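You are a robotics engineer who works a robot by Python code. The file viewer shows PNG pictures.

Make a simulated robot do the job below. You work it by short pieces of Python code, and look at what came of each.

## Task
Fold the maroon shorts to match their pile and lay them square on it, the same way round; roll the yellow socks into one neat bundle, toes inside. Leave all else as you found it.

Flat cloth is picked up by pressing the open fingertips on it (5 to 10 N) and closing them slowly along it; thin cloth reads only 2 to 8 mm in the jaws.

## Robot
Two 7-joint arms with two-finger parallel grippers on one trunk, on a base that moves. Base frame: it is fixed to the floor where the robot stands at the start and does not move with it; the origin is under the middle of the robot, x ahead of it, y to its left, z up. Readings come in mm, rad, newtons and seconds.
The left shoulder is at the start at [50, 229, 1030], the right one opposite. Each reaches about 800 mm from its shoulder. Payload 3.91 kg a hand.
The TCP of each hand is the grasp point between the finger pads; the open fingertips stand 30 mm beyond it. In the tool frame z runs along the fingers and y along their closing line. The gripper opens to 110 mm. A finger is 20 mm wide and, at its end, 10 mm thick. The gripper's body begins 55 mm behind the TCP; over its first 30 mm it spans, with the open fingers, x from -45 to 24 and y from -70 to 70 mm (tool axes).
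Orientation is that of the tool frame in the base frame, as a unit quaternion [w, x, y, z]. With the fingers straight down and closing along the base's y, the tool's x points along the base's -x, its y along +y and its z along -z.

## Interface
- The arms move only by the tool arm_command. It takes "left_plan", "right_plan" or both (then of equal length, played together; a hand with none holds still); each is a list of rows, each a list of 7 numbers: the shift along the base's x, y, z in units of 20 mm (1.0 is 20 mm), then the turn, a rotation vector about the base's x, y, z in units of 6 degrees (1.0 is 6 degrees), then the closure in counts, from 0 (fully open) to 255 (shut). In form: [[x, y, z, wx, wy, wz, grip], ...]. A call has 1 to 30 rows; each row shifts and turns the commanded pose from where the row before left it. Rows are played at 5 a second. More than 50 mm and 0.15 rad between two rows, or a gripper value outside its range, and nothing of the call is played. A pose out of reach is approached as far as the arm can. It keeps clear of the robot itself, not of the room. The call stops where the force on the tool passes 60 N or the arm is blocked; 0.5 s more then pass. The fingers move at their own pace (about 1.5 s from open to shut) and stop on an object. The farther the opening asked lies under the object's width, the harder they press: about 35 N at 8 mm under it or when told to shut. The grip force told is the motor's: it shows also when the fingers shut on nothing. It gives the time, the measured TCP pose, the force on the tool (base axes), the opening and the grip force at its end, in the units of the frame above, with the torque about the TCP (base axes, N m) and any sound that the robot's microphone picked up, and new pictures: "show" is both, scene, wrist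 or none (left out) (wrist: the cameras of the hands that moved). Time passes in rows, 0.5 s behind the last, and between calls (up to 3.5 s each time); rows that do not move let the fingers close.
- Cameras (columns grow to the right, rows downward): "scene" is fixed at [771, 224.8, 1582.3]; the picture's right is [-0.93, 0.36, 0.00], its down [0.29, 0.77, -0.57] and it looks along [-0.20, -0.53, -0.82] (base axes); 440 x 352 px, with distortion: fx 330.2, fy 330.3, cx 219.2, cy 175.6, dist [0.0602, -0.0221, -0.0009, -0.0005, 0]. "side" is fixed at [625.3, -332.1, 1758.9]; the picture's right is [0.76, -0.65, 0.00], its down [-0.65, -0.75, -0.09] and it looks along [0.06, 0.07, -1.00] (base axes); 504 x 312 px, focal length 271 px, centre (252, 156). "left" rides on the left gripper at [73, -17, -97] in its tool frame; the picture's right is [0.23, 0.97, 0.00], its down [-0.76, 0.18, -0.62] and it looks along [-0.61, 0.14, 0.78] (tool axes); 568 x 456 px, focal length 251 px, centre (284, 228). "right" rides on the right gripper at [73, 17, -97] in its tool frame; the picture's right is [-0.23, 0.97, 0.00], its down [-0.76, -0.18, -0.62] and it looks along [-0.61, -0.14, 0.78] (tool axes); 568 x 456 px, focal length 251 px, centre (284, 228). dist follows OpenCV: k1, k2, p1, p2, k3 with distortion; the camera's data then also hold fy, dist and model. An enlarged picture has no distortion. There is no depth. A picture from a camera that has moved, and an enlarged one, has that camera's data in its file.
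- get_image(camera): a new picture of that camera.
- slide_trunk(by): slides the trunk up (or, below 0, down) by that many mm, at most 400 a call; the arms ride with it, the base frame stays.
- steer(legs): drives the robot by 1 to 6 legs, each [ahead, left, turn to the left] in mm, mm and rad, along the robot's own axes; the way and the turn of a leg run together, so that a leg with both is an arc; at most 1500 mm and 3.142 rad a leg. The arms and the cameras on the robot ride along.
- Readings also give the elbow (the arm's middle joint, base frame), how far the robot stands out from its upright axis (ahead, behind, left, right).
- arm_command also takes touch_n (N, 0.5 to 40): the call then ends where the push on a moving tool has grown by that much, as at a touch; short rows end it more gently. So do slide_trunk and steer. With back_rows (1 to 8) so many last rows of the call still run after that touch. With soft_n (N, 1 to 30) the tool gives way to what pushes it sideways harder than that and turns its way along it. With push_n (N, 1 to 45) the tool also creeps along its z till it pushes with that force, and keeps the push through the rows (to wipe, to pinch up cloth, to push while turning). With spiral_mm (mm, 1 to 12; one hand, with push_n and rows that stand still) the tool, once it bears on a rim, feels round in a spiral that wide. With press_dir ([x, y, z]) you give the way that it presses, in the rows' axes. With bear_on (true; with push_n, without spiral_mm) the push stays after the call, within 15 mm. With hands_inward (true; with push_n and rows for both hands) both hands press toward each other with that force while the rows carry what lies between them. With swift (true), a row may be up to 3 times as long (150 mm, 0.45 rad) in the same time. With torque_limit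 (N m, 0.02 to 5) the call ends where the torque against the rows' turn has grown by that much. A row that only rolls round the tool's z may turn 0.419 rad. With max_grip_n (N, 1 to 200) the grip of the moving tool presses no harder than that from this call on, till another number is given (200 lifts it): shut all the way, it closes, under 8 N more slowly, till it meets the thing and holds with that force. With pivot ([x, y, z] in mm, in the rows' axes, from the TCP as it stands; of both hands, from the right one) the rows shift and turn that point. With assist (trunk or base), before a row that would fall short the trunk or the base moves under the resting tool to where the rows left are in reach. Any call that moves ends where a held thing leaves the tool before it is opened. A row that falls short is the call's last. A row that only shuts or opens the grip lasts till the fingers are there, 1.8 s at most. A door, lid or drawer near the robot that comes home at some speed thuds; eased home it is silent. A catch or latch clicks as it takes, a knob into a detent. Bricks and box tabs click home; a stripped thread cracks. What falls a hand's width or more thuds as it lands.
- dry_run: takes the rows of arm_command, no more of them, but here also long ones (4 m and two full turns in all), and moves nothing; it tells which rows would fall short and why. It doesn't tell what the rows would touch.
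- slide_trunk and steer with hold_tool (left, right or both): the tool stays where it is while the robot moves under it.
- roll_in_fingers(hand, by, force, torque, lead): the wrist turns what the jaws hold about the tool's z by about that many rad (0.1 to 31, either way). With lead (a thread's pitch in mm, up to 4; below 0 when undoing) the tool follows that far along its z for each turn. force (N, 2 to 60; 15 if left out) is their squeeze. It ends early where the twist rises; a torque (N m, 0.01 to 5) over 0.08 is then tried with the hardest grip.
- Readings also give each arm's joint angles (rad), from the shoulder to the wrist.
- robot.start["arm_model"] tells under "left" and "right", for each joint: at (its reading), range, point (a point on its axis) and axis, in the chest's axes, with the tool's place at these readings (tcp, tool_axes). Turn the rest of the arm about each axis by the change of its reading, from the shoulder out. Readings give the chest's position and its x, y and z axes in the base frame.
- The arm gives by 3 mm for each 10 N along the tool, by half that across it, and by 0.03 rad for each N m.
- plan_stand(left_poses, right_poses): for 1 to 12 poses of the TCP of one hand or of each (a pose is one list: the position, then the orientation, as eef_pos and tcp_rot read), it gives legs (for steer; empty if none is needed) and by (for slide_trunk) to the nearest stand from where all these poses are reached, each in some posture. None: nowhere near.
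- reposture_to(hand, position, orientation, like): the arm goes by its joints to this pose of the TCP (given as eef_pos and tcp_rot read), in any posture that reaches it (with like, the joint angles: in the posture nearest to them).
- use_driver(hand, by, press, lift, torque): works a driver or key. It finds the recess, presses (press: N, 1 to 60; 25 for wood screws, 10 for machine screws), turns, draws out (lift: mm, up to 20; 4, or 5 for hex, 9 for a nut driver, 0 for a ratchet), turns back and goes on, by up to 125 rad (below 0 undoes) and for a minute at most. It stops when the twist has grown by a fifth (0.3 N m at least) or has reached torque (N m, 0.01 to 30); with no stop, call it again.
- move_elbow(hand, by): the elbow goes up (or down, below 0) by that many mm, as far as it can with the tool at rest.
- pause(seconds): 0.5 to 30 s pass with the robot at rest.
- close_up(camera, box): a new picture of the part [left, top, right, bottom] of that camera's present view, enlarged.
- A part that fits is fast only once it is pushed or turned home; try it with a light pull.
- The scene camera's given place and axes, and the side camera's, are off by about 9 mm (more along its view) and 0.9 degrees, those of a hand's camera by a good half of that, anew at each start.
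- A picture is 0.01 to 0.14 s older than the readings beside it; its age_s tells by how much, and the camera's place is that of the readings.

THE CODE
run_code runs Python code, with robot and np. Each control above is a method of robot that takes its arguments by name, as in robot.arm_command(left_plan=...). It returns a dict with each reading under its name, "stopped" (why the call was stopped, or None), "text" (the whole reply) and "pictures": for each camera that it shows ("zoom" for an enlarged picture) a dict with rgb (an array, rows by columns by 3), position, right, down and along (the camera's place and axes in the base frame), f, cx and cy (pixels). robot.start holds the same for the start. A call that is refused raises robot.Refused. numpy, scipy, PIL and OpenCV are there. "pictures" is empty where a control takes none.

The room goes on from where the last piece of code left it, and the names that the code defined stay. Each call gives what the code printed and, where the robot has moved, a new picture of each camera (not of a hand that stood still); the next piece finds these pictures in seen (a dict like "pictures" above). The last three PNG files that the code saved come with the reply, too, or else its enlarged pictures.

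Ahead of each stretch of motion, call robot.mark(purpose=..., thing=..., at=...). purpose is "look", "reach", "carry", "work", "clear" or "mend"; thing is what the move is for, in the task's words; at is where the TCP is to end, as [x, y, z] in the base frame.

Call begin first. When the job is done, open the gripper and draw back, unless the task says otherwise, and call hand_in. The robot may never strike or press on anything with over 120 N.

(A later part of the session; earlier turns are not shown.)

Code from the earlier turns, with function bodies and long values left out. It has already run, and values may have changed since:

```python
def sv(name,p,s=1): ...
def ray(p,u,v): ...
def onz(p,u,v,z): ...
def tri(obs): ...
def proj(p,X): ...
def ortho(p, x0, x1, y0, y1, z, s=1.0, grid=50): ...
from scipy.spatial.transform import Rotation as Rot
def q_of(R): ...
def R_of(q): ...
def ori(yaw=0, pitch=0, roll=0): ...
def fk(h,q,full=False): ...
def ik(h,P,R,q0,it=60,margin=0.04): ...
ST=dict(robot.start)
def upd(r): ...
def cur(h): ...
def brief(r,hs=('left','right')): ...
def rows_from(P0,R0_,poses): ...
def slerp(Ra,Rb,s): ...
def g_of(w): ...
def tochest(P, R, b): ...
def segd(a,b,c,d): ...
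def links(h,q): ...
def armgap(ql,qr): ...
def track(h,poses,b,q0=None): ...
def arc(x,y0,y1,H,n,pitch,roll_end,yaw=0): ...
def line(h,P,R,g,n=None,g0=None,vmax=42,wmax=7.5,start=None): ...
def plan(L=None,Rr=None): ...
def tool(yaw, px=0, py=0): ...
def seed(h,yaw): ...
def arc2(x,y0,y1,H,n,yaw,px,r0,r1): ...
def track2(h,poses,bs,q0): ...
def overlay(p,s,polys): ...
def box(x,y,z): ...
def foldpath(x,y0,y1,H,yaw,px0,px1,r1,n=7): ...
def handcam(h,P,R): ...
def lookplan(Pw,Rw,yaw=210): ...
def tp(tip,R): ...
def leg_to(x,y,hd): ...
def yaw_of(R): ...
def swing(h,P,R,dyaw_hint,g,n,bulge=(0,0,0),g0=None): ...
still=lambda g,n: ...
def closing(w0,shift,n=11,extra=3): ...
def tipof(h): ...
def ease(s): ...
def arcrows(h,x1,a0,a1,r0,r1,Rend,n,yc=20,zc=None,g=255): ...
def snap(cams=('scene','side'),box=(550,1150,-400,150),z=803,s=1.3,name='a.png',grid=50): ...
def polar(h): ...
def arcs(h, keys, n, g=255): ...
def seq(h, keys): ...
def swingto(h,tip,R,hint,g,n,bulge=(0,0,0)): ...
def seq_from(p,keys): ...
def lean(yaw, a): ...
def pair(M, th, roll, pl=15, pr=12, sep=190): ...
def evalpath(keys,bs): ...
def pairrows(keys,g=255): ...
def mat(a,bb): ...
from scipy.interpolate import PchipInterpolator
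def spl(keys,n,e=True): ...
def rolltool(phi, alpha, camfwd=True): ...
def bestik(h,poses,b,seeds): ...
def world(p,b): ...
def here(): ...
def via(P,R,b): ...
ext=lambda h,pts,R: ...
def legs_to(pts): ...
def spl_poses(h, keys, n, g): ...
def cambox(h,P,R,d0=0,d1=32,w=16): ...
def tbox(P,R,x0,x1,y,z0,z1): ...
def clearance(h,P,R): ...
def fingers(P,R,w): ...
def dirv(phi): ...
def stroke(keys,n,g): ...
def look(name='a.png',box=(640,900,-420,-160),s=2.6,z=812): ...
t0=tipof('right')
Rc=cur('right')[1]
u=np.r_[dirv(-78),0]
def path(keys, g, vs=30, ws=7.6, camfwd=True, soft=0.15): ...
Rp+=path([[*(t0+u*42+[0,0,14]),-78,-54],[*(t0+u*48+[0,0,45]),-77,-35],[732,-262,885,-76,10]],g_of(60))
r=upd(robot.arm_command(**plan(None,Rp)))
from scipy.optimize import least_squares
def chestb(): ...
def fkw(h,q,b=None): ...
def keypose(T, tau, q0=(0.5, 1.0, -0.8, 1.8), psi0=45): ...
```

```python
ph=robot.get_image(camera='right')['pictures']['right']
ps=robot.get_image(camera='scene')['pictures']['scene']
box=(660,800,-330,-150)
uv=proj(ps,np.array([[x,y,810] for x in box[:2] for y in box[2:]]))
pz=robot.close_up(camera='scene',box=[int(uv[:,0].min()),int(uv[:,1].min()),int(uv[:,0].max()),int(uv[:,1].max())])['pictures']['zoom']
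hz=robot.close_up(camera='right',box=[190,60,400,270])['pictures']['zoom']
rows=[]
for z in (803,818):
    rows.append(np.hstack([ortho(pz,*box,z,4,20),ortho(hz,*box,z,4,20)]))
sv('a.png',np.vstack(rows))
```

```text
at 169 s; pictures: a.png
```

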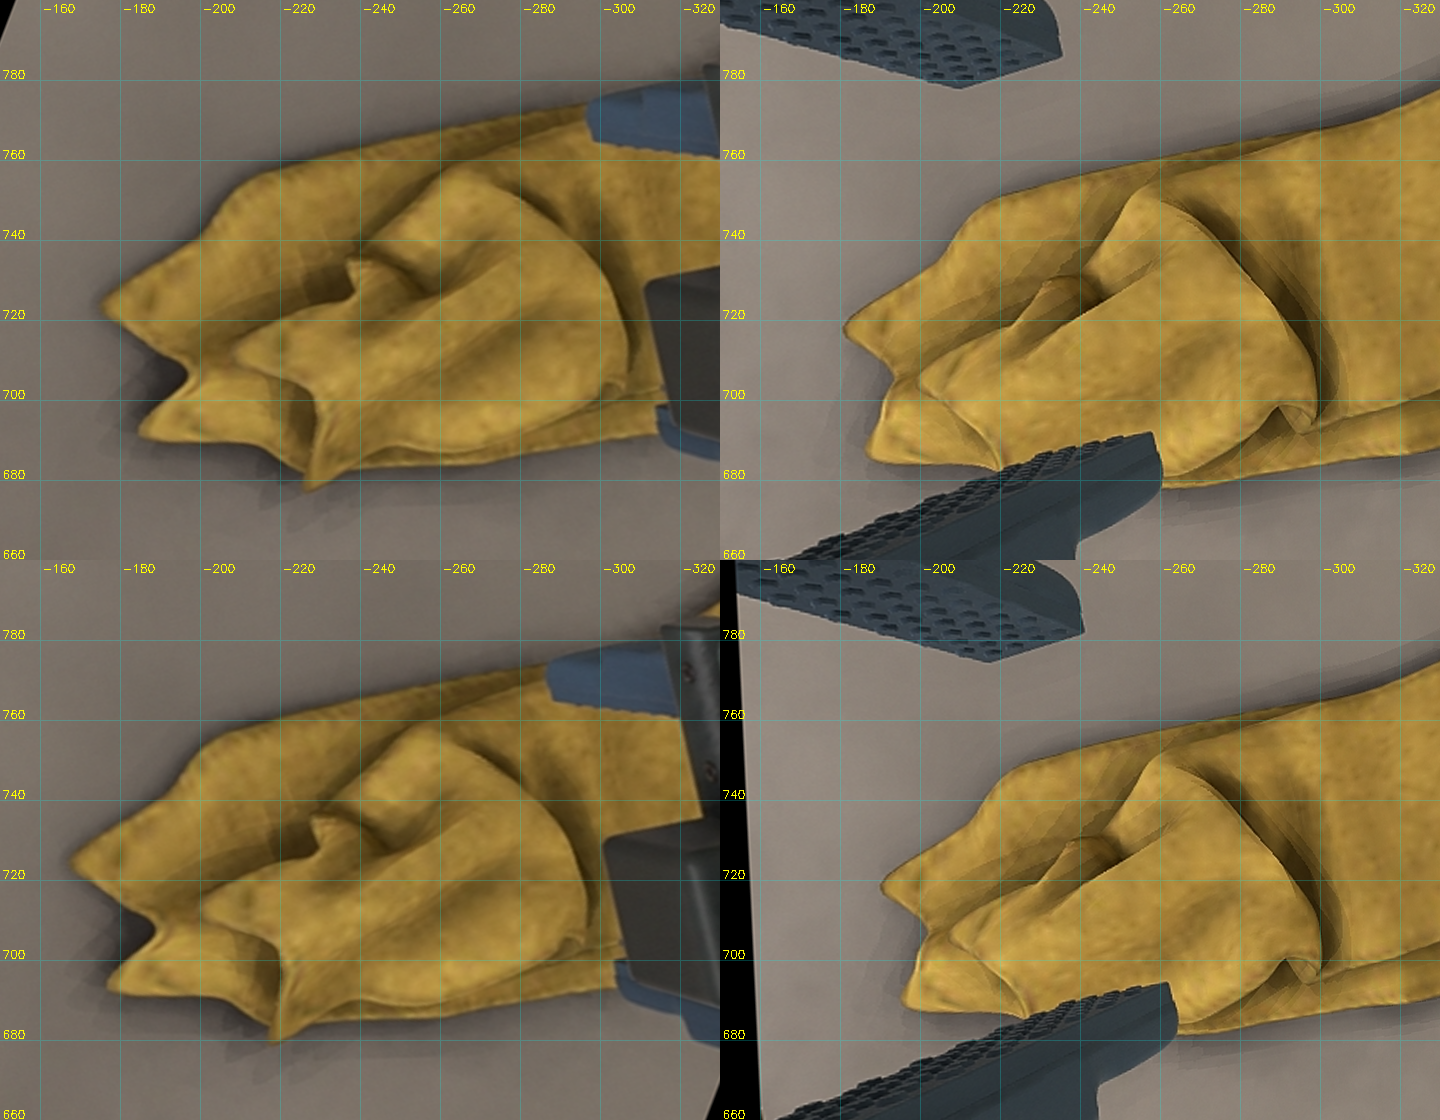

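```python
t0=tipof('right'); print(t0)
k=[[*t0,-76,10],[718,-243,842,-69,20],[712,-235,814.5,-66,24]]
P1=path(k,g_of(54),vs=22)
d=robot.dry_run(**plan(None,P1)); print(d['text'])
robot.mark(purpose='mend',thing='yellow socks',at=[float(v) for v in P1[-1][0]])
r=upd(robot.arm_command(right_plan=plan(None,P1)['right_plan']+closing(54,(0,0),n=8,extra=2),show='wrist')); brief(r,('right',))
look()
```

```text
[ 733.04 -264.66  884.78]
every row is in reach
t 173.8 stopped: None base [270.0, -62.3, 0.003] chest [271.0, -60.2, 1132.4]
right p [707.2, -221.5, 840.6] tip [ 712.  -232.5  813.1] z [ 0.16 -0.37 -0.92] y [-0.91 -0.41  0.  ] F [-0.2, -0.2, 0.0] w 3.7 gf 34.9 q [1.546, 0.511, -1.925, 1.857, -1.934, 1.573, 2.562]
right joints allow a turn about the tool's z of: [0.524, -5.585] | stops so far: 1
at 174 s; pictures: scene, right, side, a.png, h.png
```

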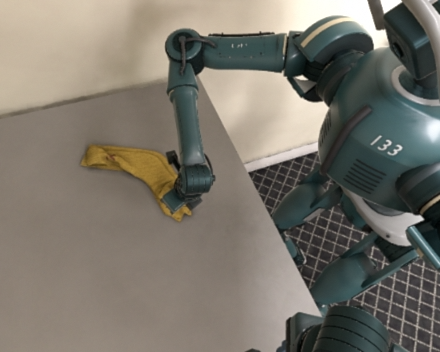

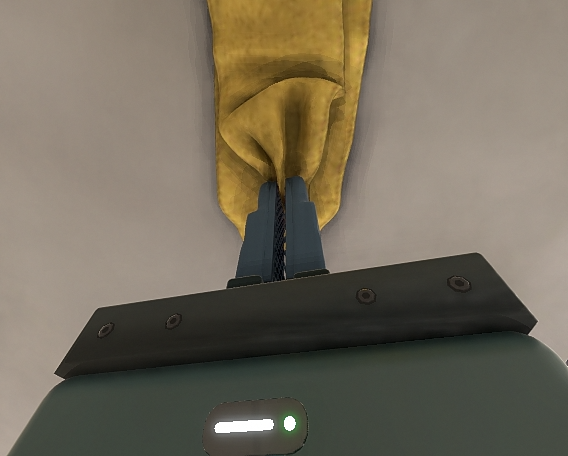

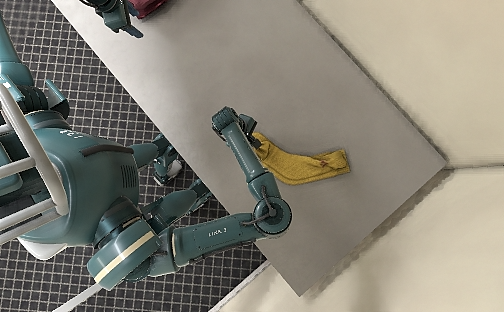

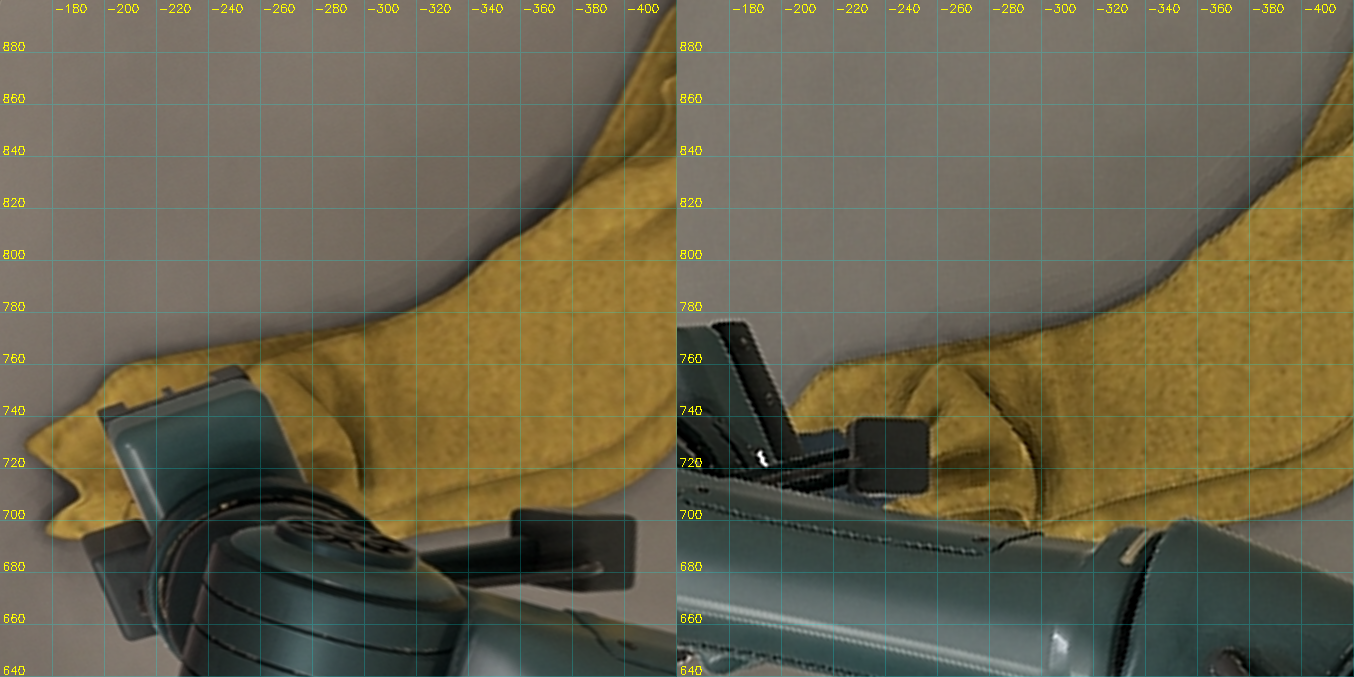

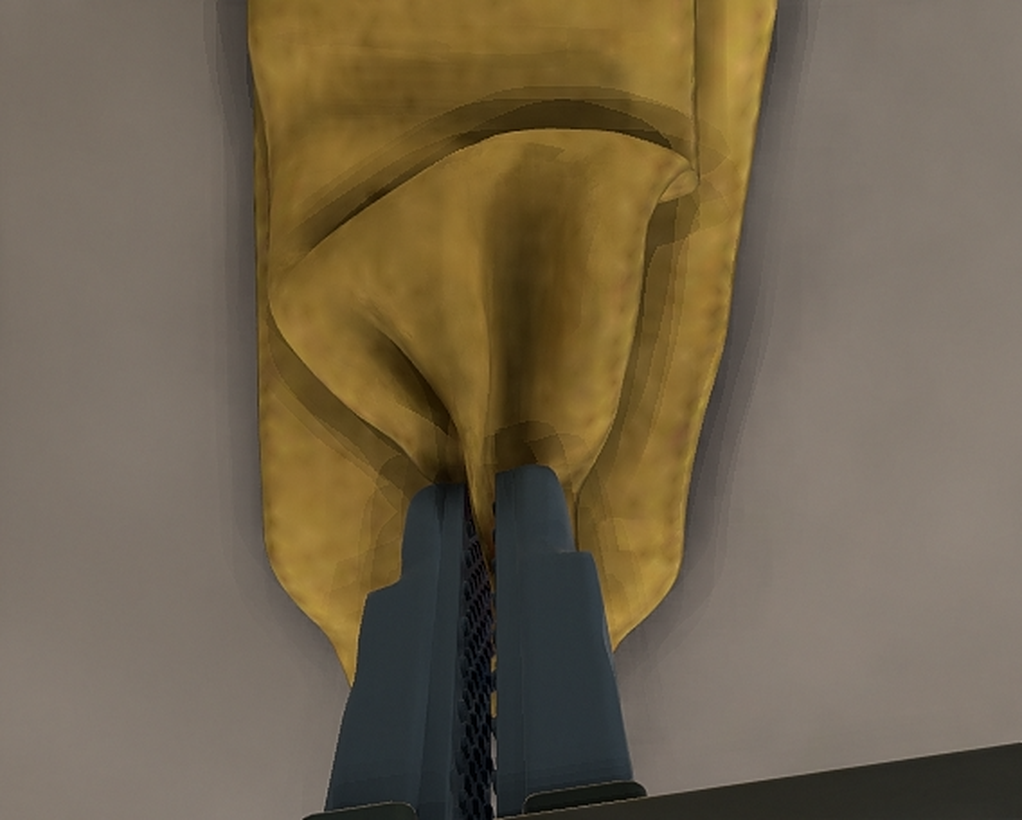

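```python
t0=tipof('right')
k=[[*t0,-66,24],[715,-215,820,-72,28],[718,-196,817,-78,32]]
P1=path(k,255,vs=9)
d=robot.dry_run(**plan(None,P1)); print(d['text'],len(P1))
robot.mark(purpose='mend',thing='yellow socks',at=[float(v) for v in P1[-1][0]])
r=upd(robot.arm_command(**plan(None,P1),show='wrist')); brief(r,('right',))
look()
```

```text
every row is in reach 5
t 175.3 stopped: None base [270.0, -62.3, 0.003] chest [271.0, -60.3, 1132.4]
right p [715.2, -180.4, 842.8] tip [ 718.6 -196.1  817.5] z [ 0.11 -0.52 -0.84] y [-0.98 -0.21 -0.  ] F [0.4, -0.6, 1.1] w 3.6 gf 35.0 q [1.51, 0.278, -1.911, 1.648, -1.868, 1.749, 2.777]
right joints allow a turn about the tool's z of: [0.349, -5.76] | stops so far: 1
at 175 s; pictures: scene, right, side, a.png, h.png
```

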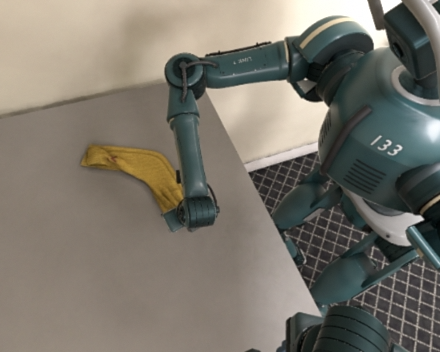

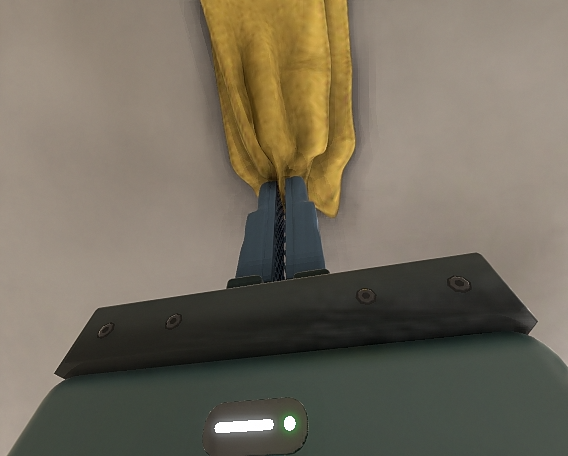

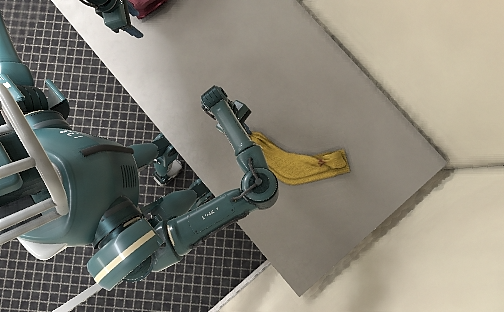

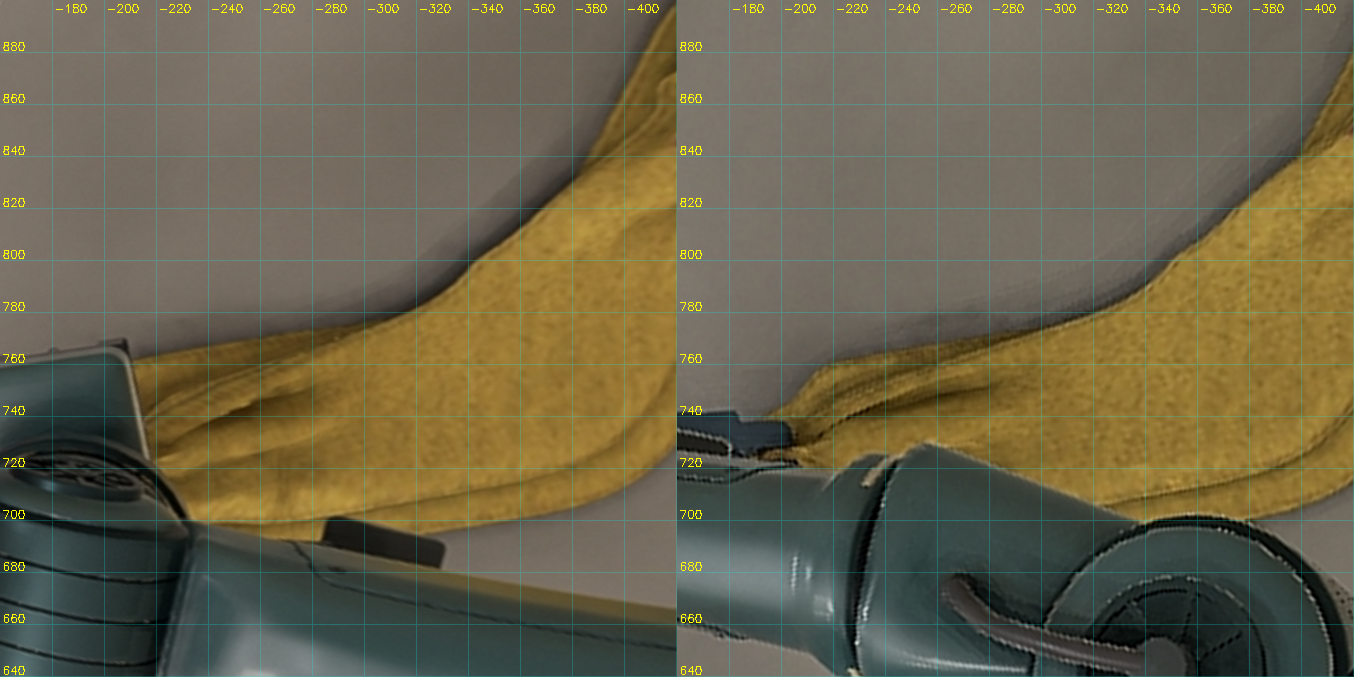

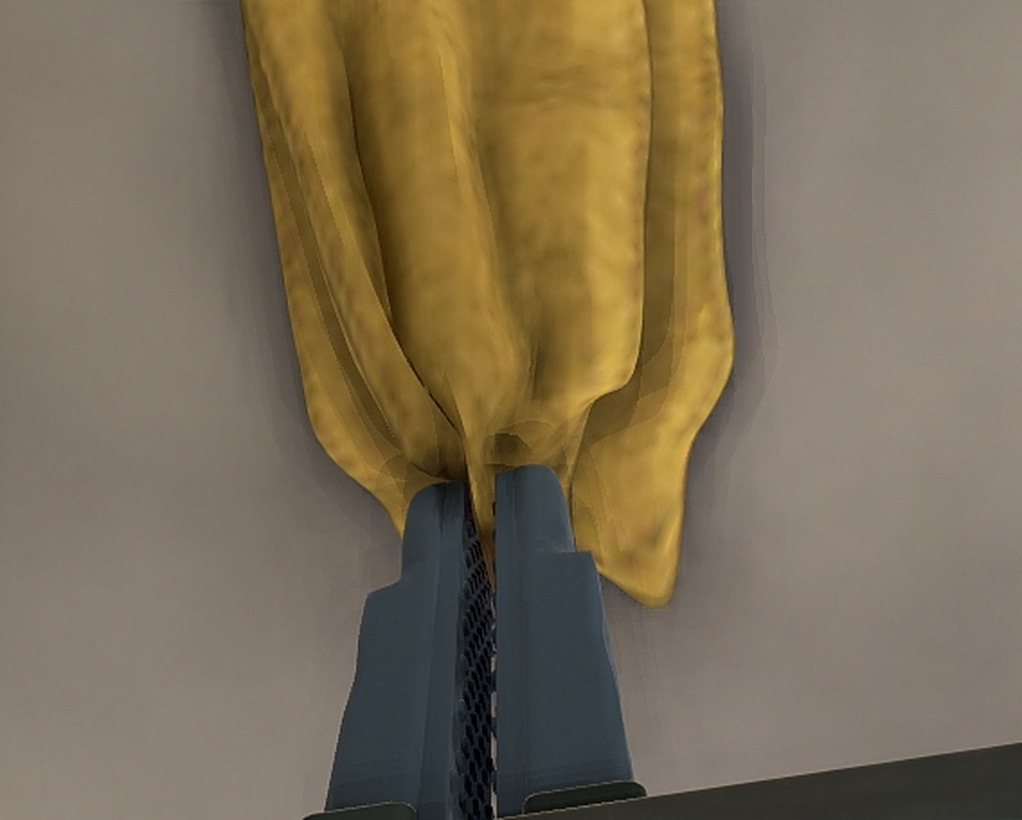

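```python
R=rolltool(-79,33)
tgt=np.array([721,-212,809.5])
t0=tipof('right')
P1=[tp(t0+[0,0,-0.5],cur('right')[1])+(g_of(20),),tp(t0+[0,0,-1],R)+(g_of(40),),tp(t0+[0.5,-3,-1.5],R)+(g_of(48),),tp(t0+[1.5,-10,-3],R)+(g_of(48),),tp(tgt+[0,0,2],R)+(g_of(48),),tp(tgt,R)+(g_of(48),)]
robot.mark(purpose='reach',thing='yellow socks',at=[float(v) for v in P1[-1][0]])
r=upd(robot.arm_command(**plan(None,P1))); brief(r,('right',))
a=robot.close_up(camera='right',box=[140,40,440,280])['pictures']['zoom']; sv('h.png',a,1.8)
```

```text
t 177.2 stopped: None base [269.9, -62.3, 0.003] chest [271.1, -60.2, 1132.4]
right p [717.8, -195.5, 835.8] tip [ 720.7 -211.5  810.6] z [ 0.1  -0.53 -0.84] y [-0.98 -0.18  0.  ] F [-0.2, -0.3, -0.9] w 47.5 gf 0.1 q [1.499, 0.307, -1.923, 1.639, -1.88, 1.738, 2.773]
right joints allow a turn about the tool's z of: [0.349, -5.76] | stops so far: 1
at 177 s; pictures: scene, right, side, h.png
```

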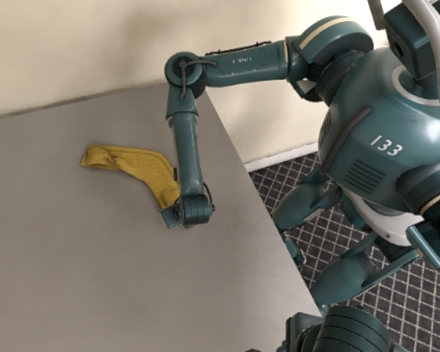

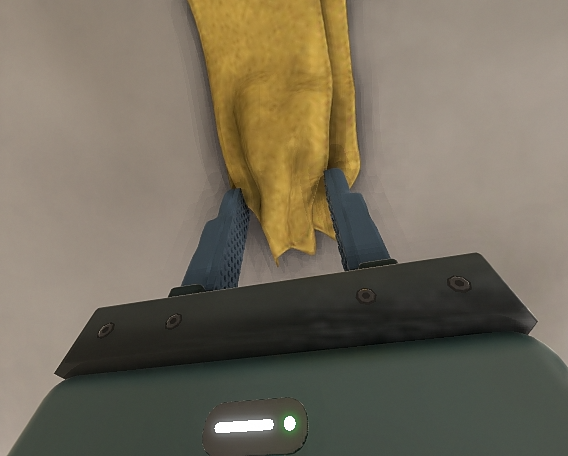

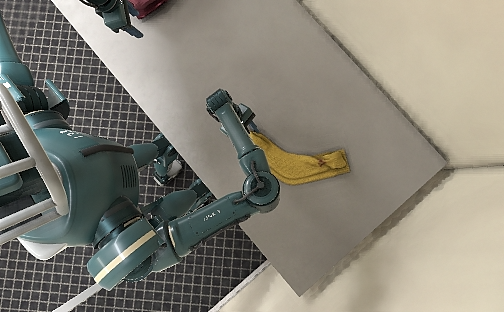

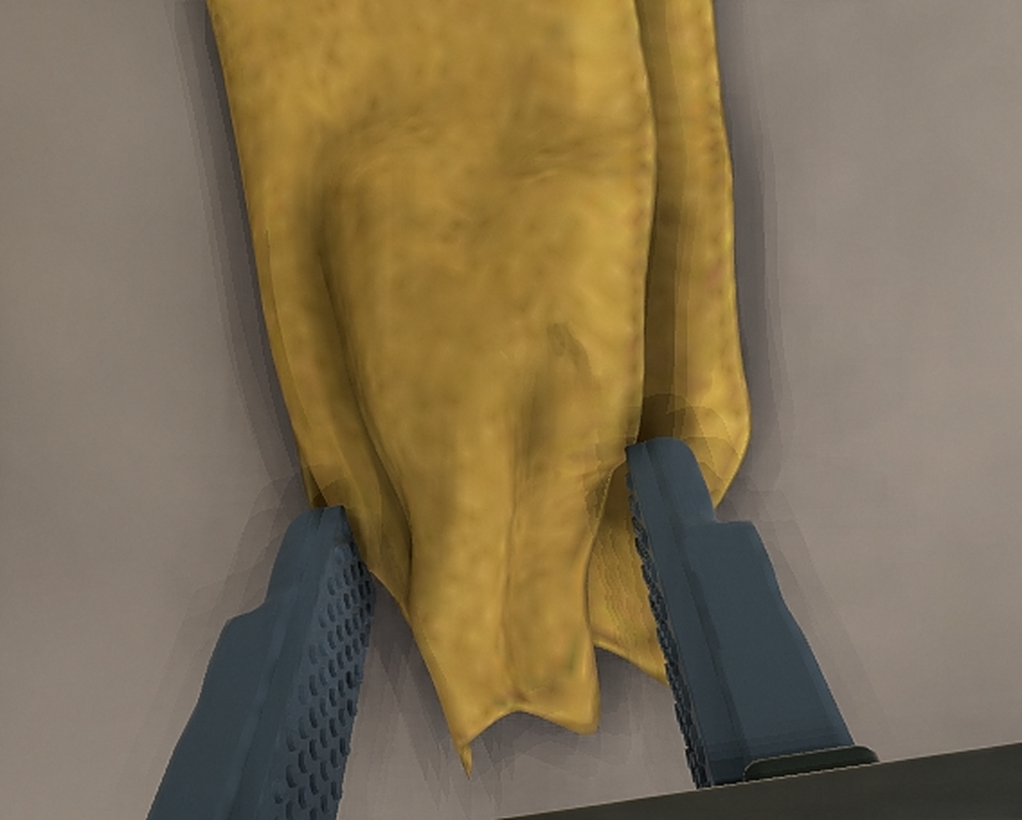

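```python
robot.mark(purpose='work',thing='yellow socks',at=[717.8,-195.5,830])
r=upd(robot.arm_command(right_plan=still(g_of(48),3)+closing(48,(0,0),n=9,extra=3),push_n=7,press_dir=[0,0,-1])); brief(r,('right',))
look()
```

```text
t 185.6 stopped: None base [270.0, -62.3, 0.003] chest [270.6, -60.0, 1132.4]
right p [718.0, -196.0, 832.0] tip [ 721.  -212.1  806.9] z [ 0.1  -0.54 -0.84] y [-0.98 -0.18  0.  ] F [-0.4, -0.3, 7.1] w 6.9 gf 5.5 q [1.492, 0.3, -1.927, 1.634, -1.887, 1.738, 2.775]
right joints allow a turn about the tool's z of: [0.349, -5.76] | stops so far: 1
at 186 s; pictures: scene, right, side, a.png, h.png
```

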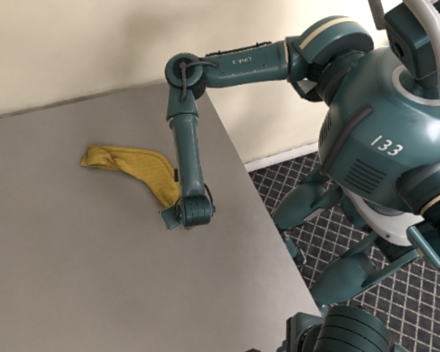

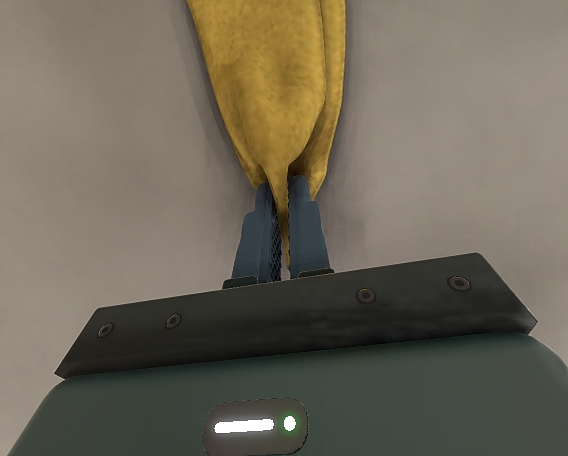

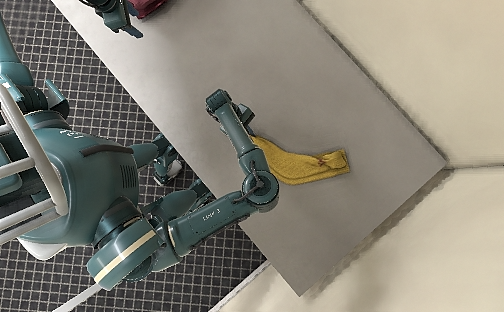

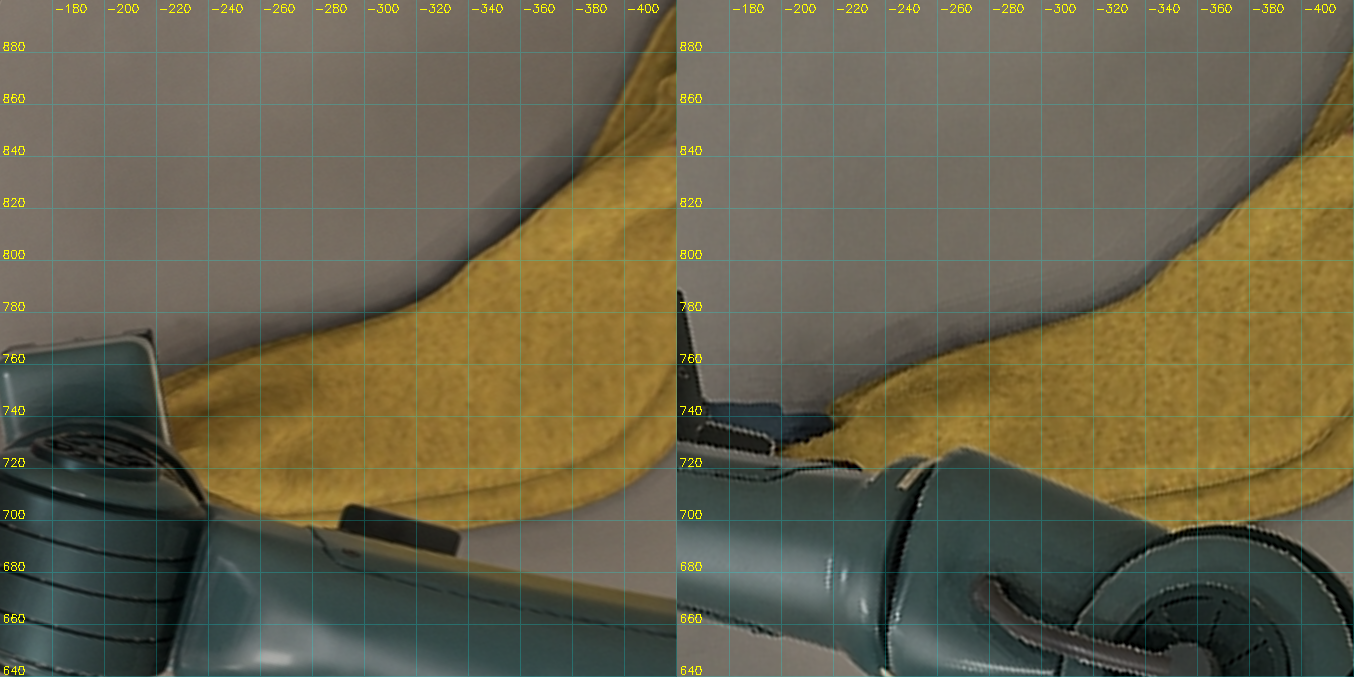

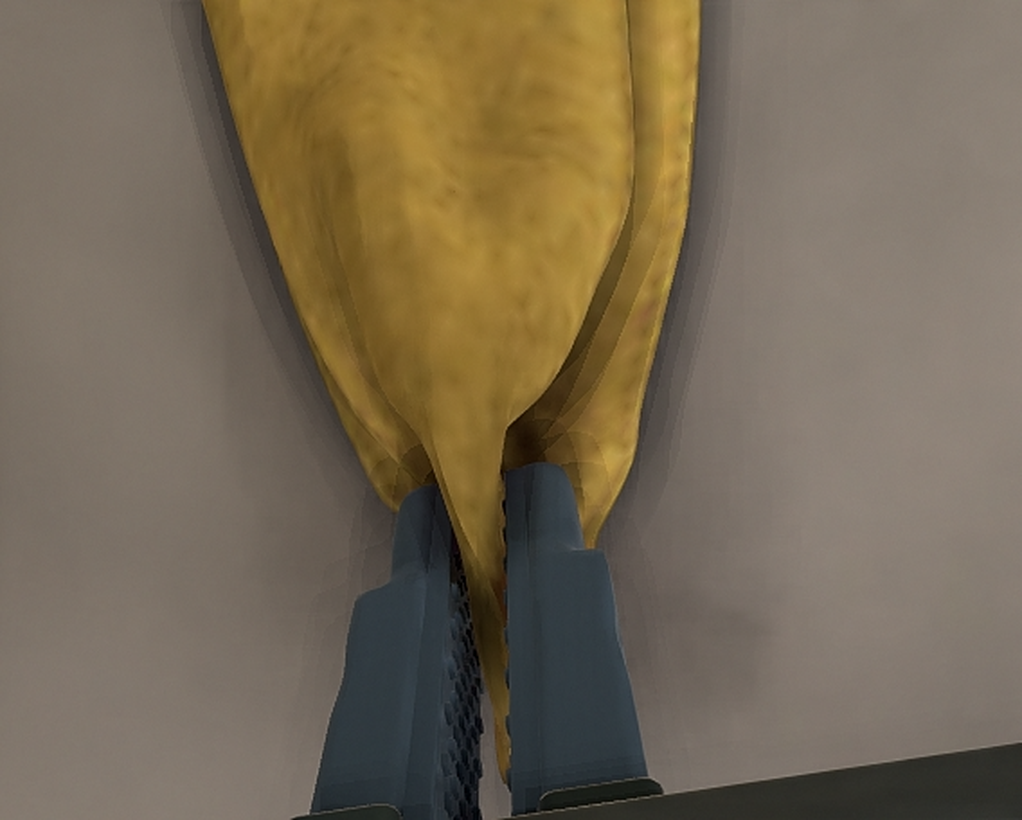

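```python
t0=tipof('right')
k=[[*t0,-79,33],[722,-217,830,-80,24],[725,-238,852,-81,4],[729,-272,860,-81,-19],[734,-304,850,-80,-39],[738,-324,830,-79,-52]]
P1=path(k,255,vs=14)
print([round(clearance('right',p[0],p[1])) for p in P1])
d=robot.dry_run(**plan(None,P1)); print(d['text'],len(P1))
qs,es=track2('right',[p[:2] for p in P1],[chestb()]*len(P1),np.array(ST['right_joint angles']))
print(np.round(qs[-1],2),es.max(),fkw('right',qs[-1])[2])
```

```text
[72, 89, 106, 123, 136, 139, 137, 131, 122, 100, 79, 57, 35]
every row is in reach 13
[ 1.13  1.01 -1.43  1.23 -0.78  1.36  1.35] 0.06387913870480015 [ 488.1  -539.63 1056.41]
at 186 s; pictures: scene, side
```

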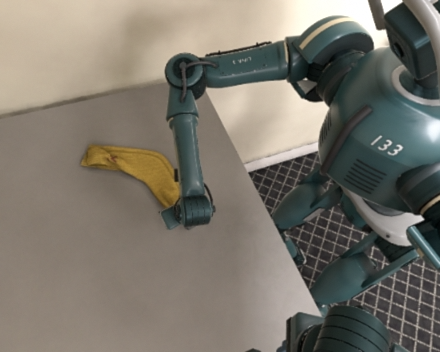

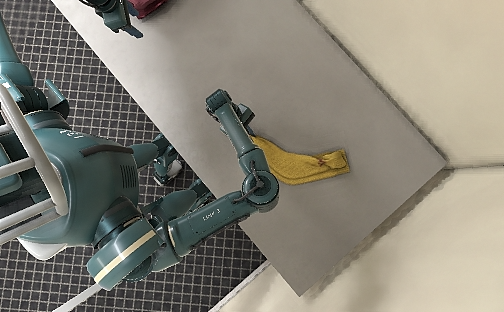

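```python
robot.mark(purpose='work',thing='yellow socks',at=[float(v) for v in P1[-1][0]])
r=upd(robot.arm_command(right_plan=[[0,0,0.1,0,0,0,255]]+[list(x) for x in (np.array(plan(None,P1)['right_plan'])-np.vstack([[0,0,0.1,0,0,0,0],np.zeros((len(P1)-1,7))])).tolist()])); brief(r,('right',))
look()
def sczoom(c=(735,-300,815),h=45,name='s.png',cam='scene'):
    p=robot.get_image(camera=cam)['pictures'][cam]; u,v=proj(p,np.array(c,float))
    z=robot.close_up(camera=cam,box=[int(u-h),int(v-h*0.8),int(u+h),int(v+h*0.8)])['pictures']['zoom']; sv(name,z,1.5); return z
z=sczoom()
```

```text
t 188.9 stopped: None base [269.9, -62.3, 0.003] chest [270.9, -60.0, 1132.4]
right p [742.2, -348.6, 846.1] tip [ 737.9 -325.2  827.8] z [-0.14  0.78 -0.61] y [-0.98 -0.19 -0.01] F [0.7, 0.5, 0.5] w 6.8 gf 5.1 q [1.089, 1.005, -1.384, 1.222, -0.794, 1.367, 1.347]
right joints allow a turn about the tool's z of: [1.745, -4.538] | stops so far: 1
at 189 s; pictures: scene, right, side, a.png, h.png, s.png
```

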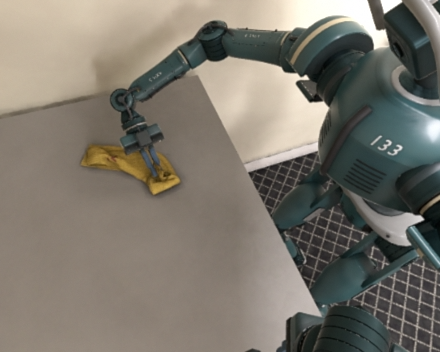

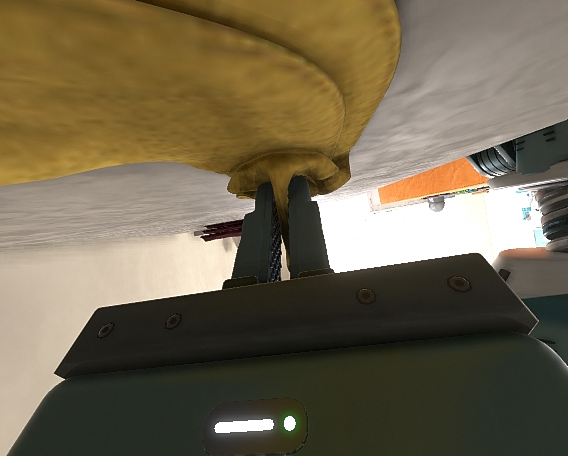

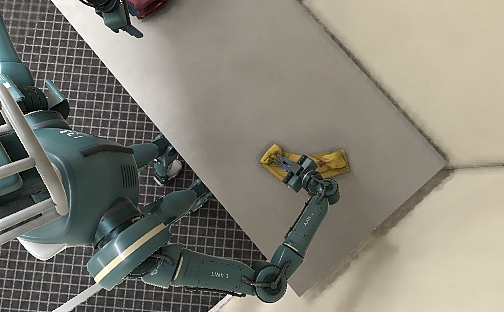

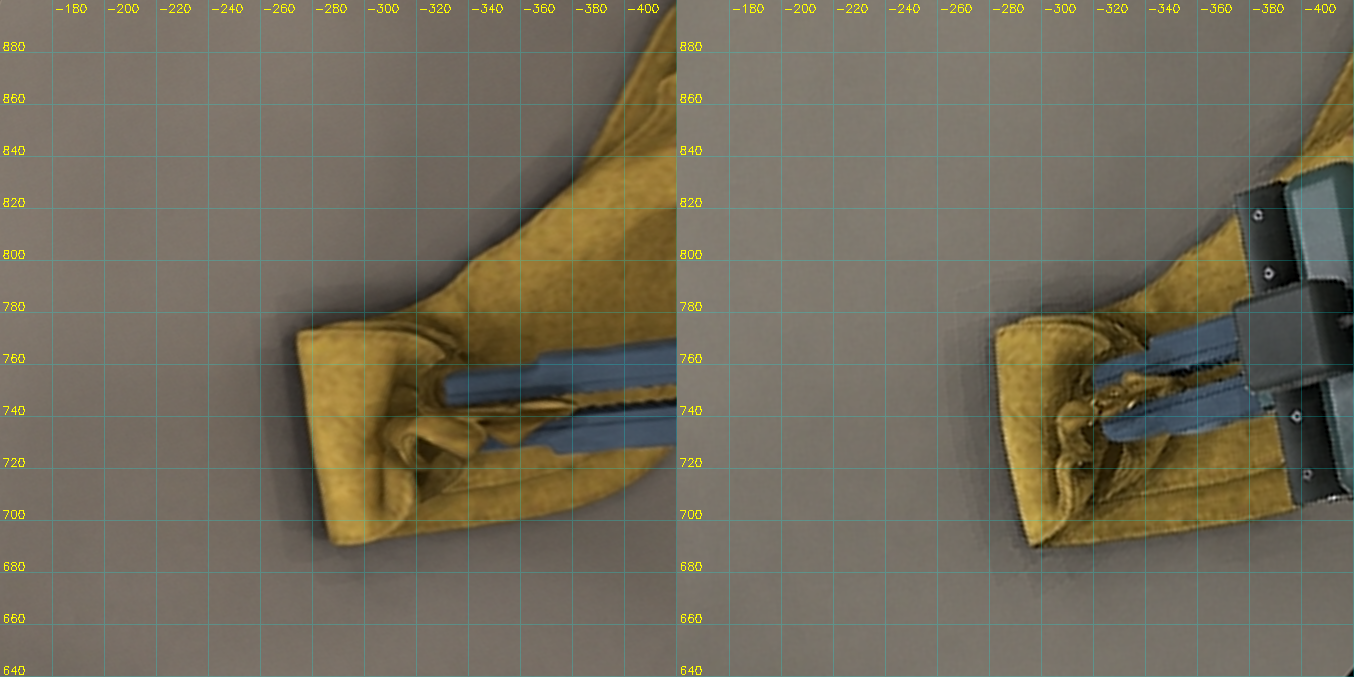

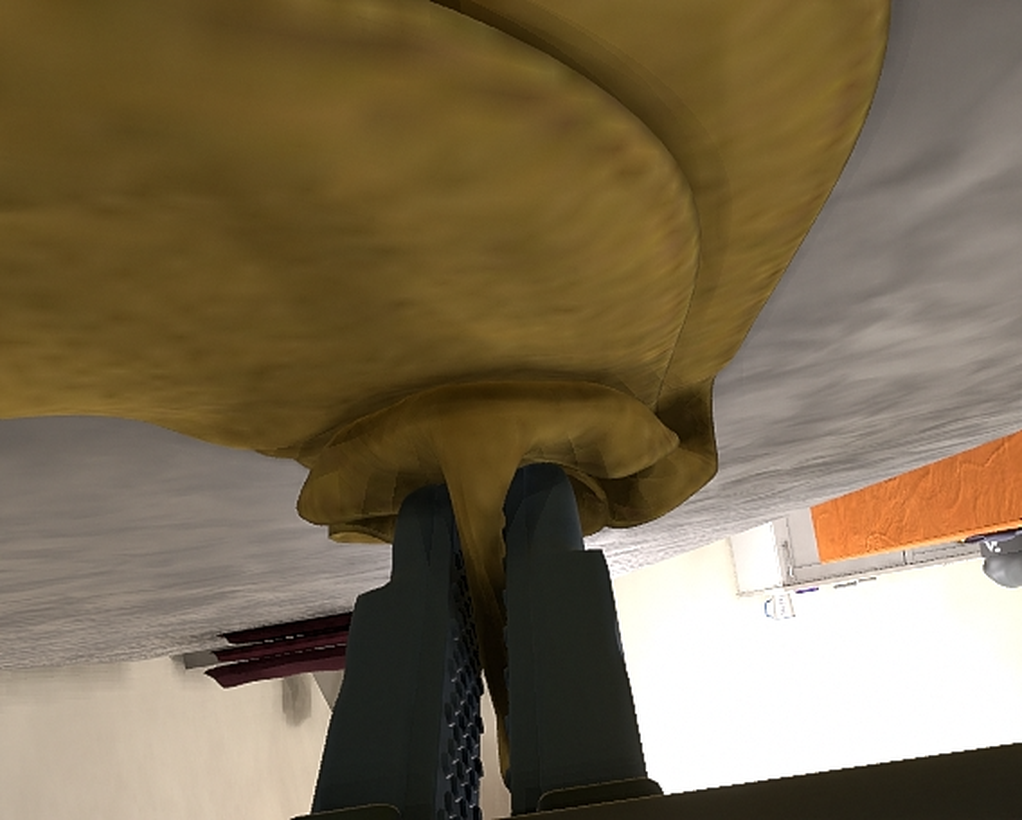

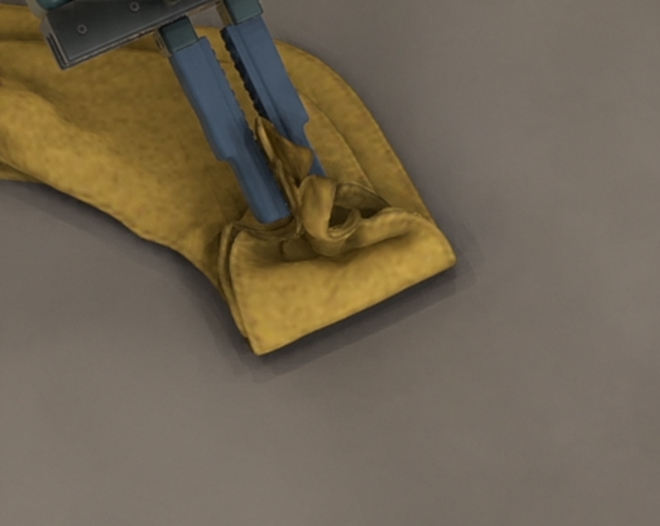

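```python
t0=tipof('right')
k=[[*t0,-79,-52],[735,-308,843,-80,-53],[733,-296,842,-80,-55],[733,-298,829,-80,-57]]
P1=path(k,255,vs=10)
print([round(clearance('right',p[0],p[1])) for p in P1])
robot.mark(purpose='work',thing='yellow socks',at=[float(v) for v in P1[-1][0]])
r=upd(robot.arm_command(**plan(None,P1))); brief(r,('right',))
look(); z=sczoom()
```

```text
[41, 45, 42, 34, 19]
t 190.3 stopped: None base [270.0, -62.3, 0.003] chest [271.2, -60.2, 1132.4]
right p [737.5, -322.7, 843.1] tip [ 732.9 -298.   826.6] z [-0.15  0.82 -0.55] y [-0.98 -0.18  0.01] F [0.3, 0.2, 0.1] w 6.8 gf 5.6 q [1.052, 0.988, -1.368, 1.26, -0.74, 1.33, 1.367]
right joints allow a turn about the tool's z of: [1.745, -4.538] | stops so far: 1
at 190 s; pictures: scene, right, side, a.png, h.png, s.png
```

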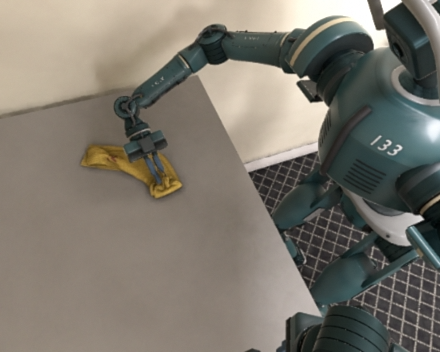

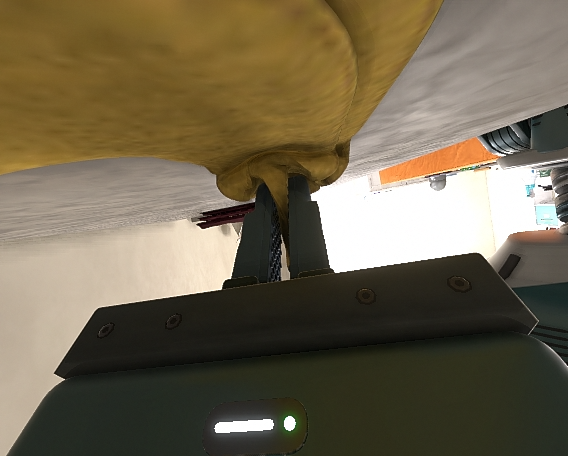

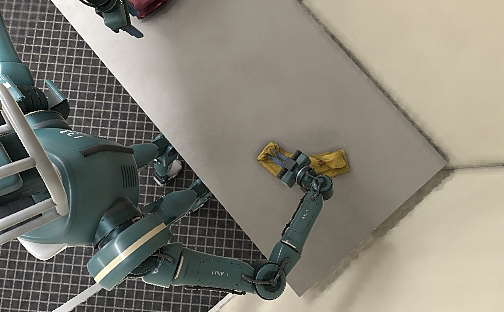

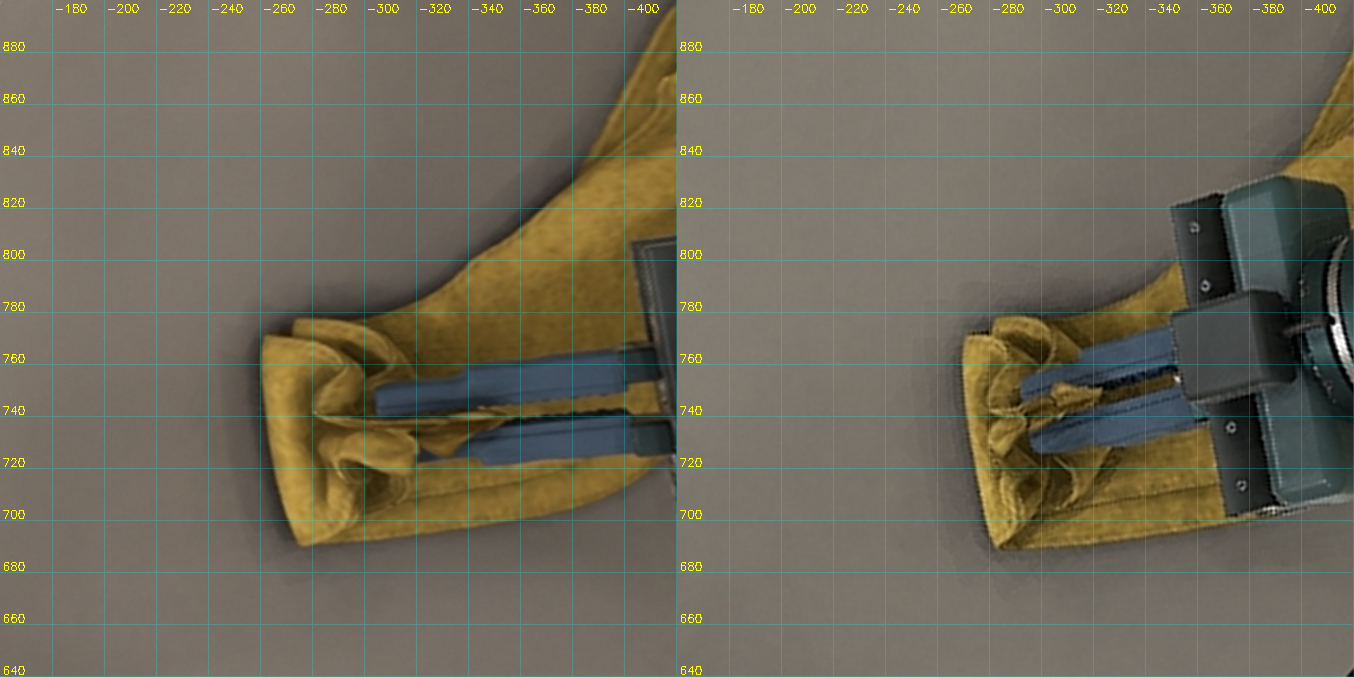

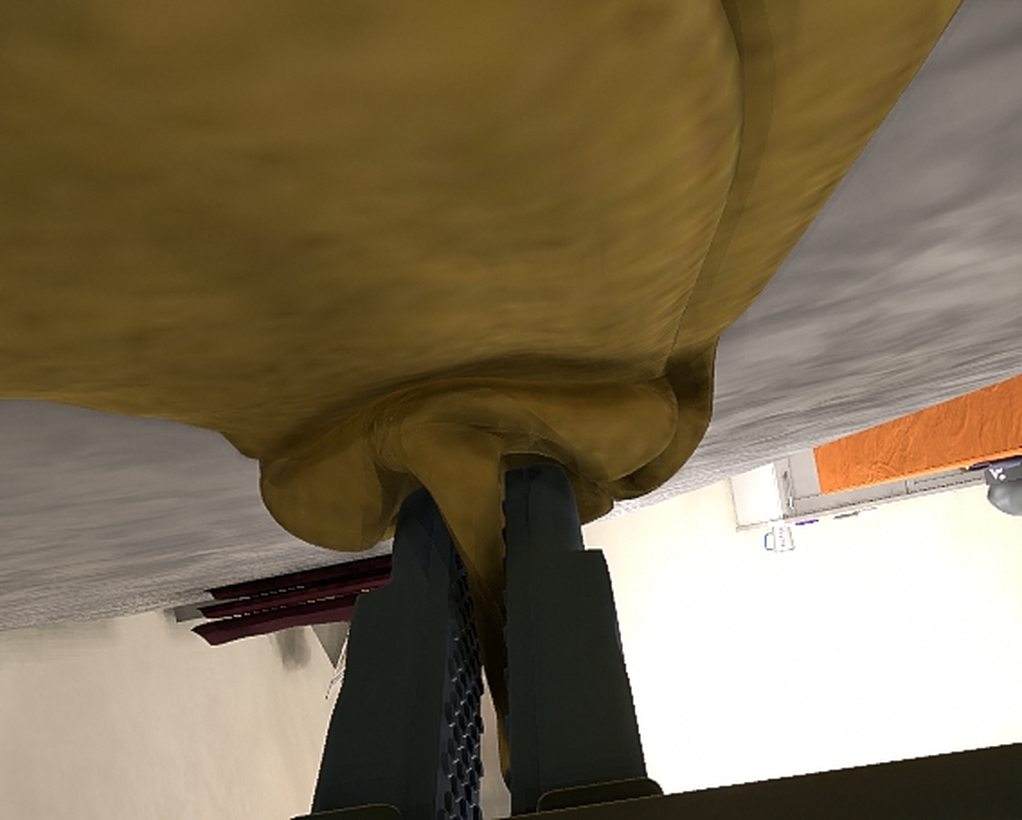

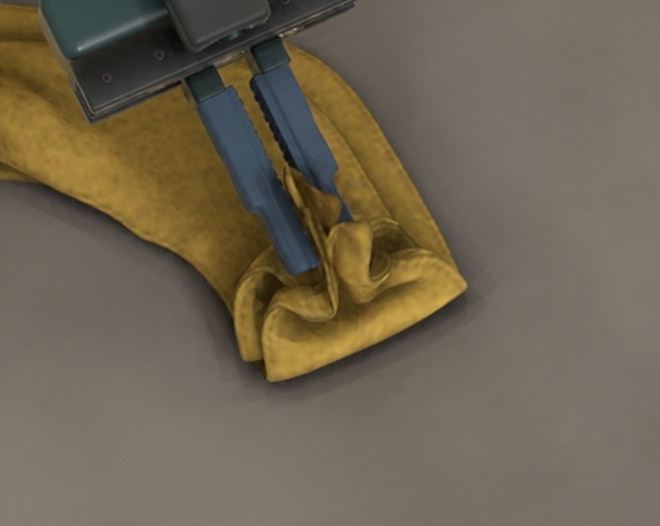

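```python
def ytool(phi,beta):
    a=np.array([np.cos(np.radians(phi+90)),np.sin(np.radians(phi+90)),0])
    return Rot.from_rotvec(-np.radians(beta)*a).as_matrix()@ori(phi-90)
print(ytool(-80,30).round(2))
t0=tipof('right'); Ra=cur('right')[1]
P1=[tp(t0+[1,-5,0],Ra)+(255,),tp(t0+[2,-11,-0.5],Ra)+(255,),tp(t0+[2.5,-14,-1],Ra)+(g_of(11),),tp(t0+[3,-17,-1],Ra)+(g_of(16),),tp(t0+[3.5,-20,-1],Ra)+(g_of(24),),tp(t0+[4,-24,0],Ra)+(g_of(34),),tp(t0+[5,-31,3],Ra)+(g_of(44),)]
Rb=ytool(-80,10)
K=np.array([t0+[5,-31,3],[741,-345,848],[742,-342,876],[738,-310,892],[733,-280,885]])
f=PchipInterpolator([0,0.18,0.4,0.7,1],K); n=16
for i in range(1,n+1):
    s=i/n; u=max(0,(s-0.04)/0.96)
    P1.append(tp(f(s),slerp(Ra,Rb,u))+(g_of(48),))
print([round(clearance('right',p[0],p[1])) for p in P1])
pl=plan(None,P1); A=np.array(pl['right_plan']); print(np.linalg.norm(A[:,:3],axis=1).max()*20,np.radians(np.linalg.norm(A[:,3:6],axis=1).max()*6))
print(robot.dry_run(**pl)['text'])
qs,es=track2('right',[p[:2] for p in P1],[chestb()]*len(P1),np.array(ST['right_joint angles']))
print(np.round(qs[-1],2),es.max(),min(fkw('right',q)[2][1] for q in qs))
```

```text
[[ 0.98  0.15  0.09]
 [ 0.17 -0.85 -0.49]
 [ 0.    0.5  -0.87]]
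[18, 17, 17, 17, 17, 18, 21, 30, 47, 63, 81, 100, 118, 129, 139, 148, 156, 163, 168, 170, 168, 163, 157]
11.393560581926419 0.1222690403905733
every row is in reach
[ 1.51  0.77 -1.59  1.81 -1.74  1.65  0.86] 0.13428873952262124 -537.0285113309727
at 190 s; pictures: scene, side
```

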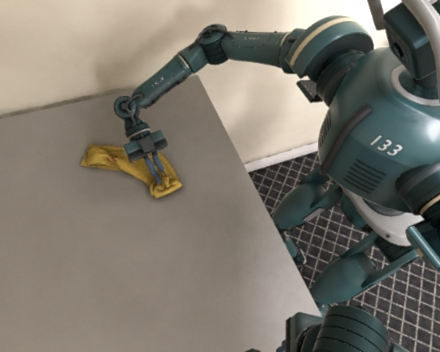

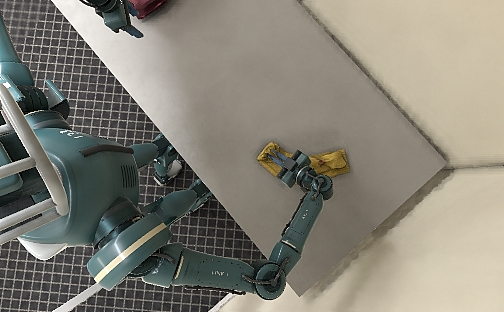

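```python
robot.mark(purpose='clear',thing='yellow socks',at=[float(v) for v in P1[8][0]])
r=upd(robot.arm_command(**plan(None,P1[:9]))); brief(r,('right',))
look(); z=sczoom()
```

```text
t 192.4 stopped: None base [269.9, -62.3, 0.003] chest [271.0, -60.0, 1132.4]
right p [747.2, -367.0, 862.5] tip [ 740.6 -344.4  843.9] z [-0.22  0.75 -0.62] y [-0.95 -0.31 -0.04] F [0.4, 0.6, -0.3] w 47.4 gf 0.1 q [1.138, 0.97, -1.368, 1.122, -0.827, 1.522, 1.239]
right joints allow a turn about the tool's z of: [1.92, -4.363] | stops so far: 1
at 192 s; pictures: scene, right, side, a.png, h.png, s.png
```

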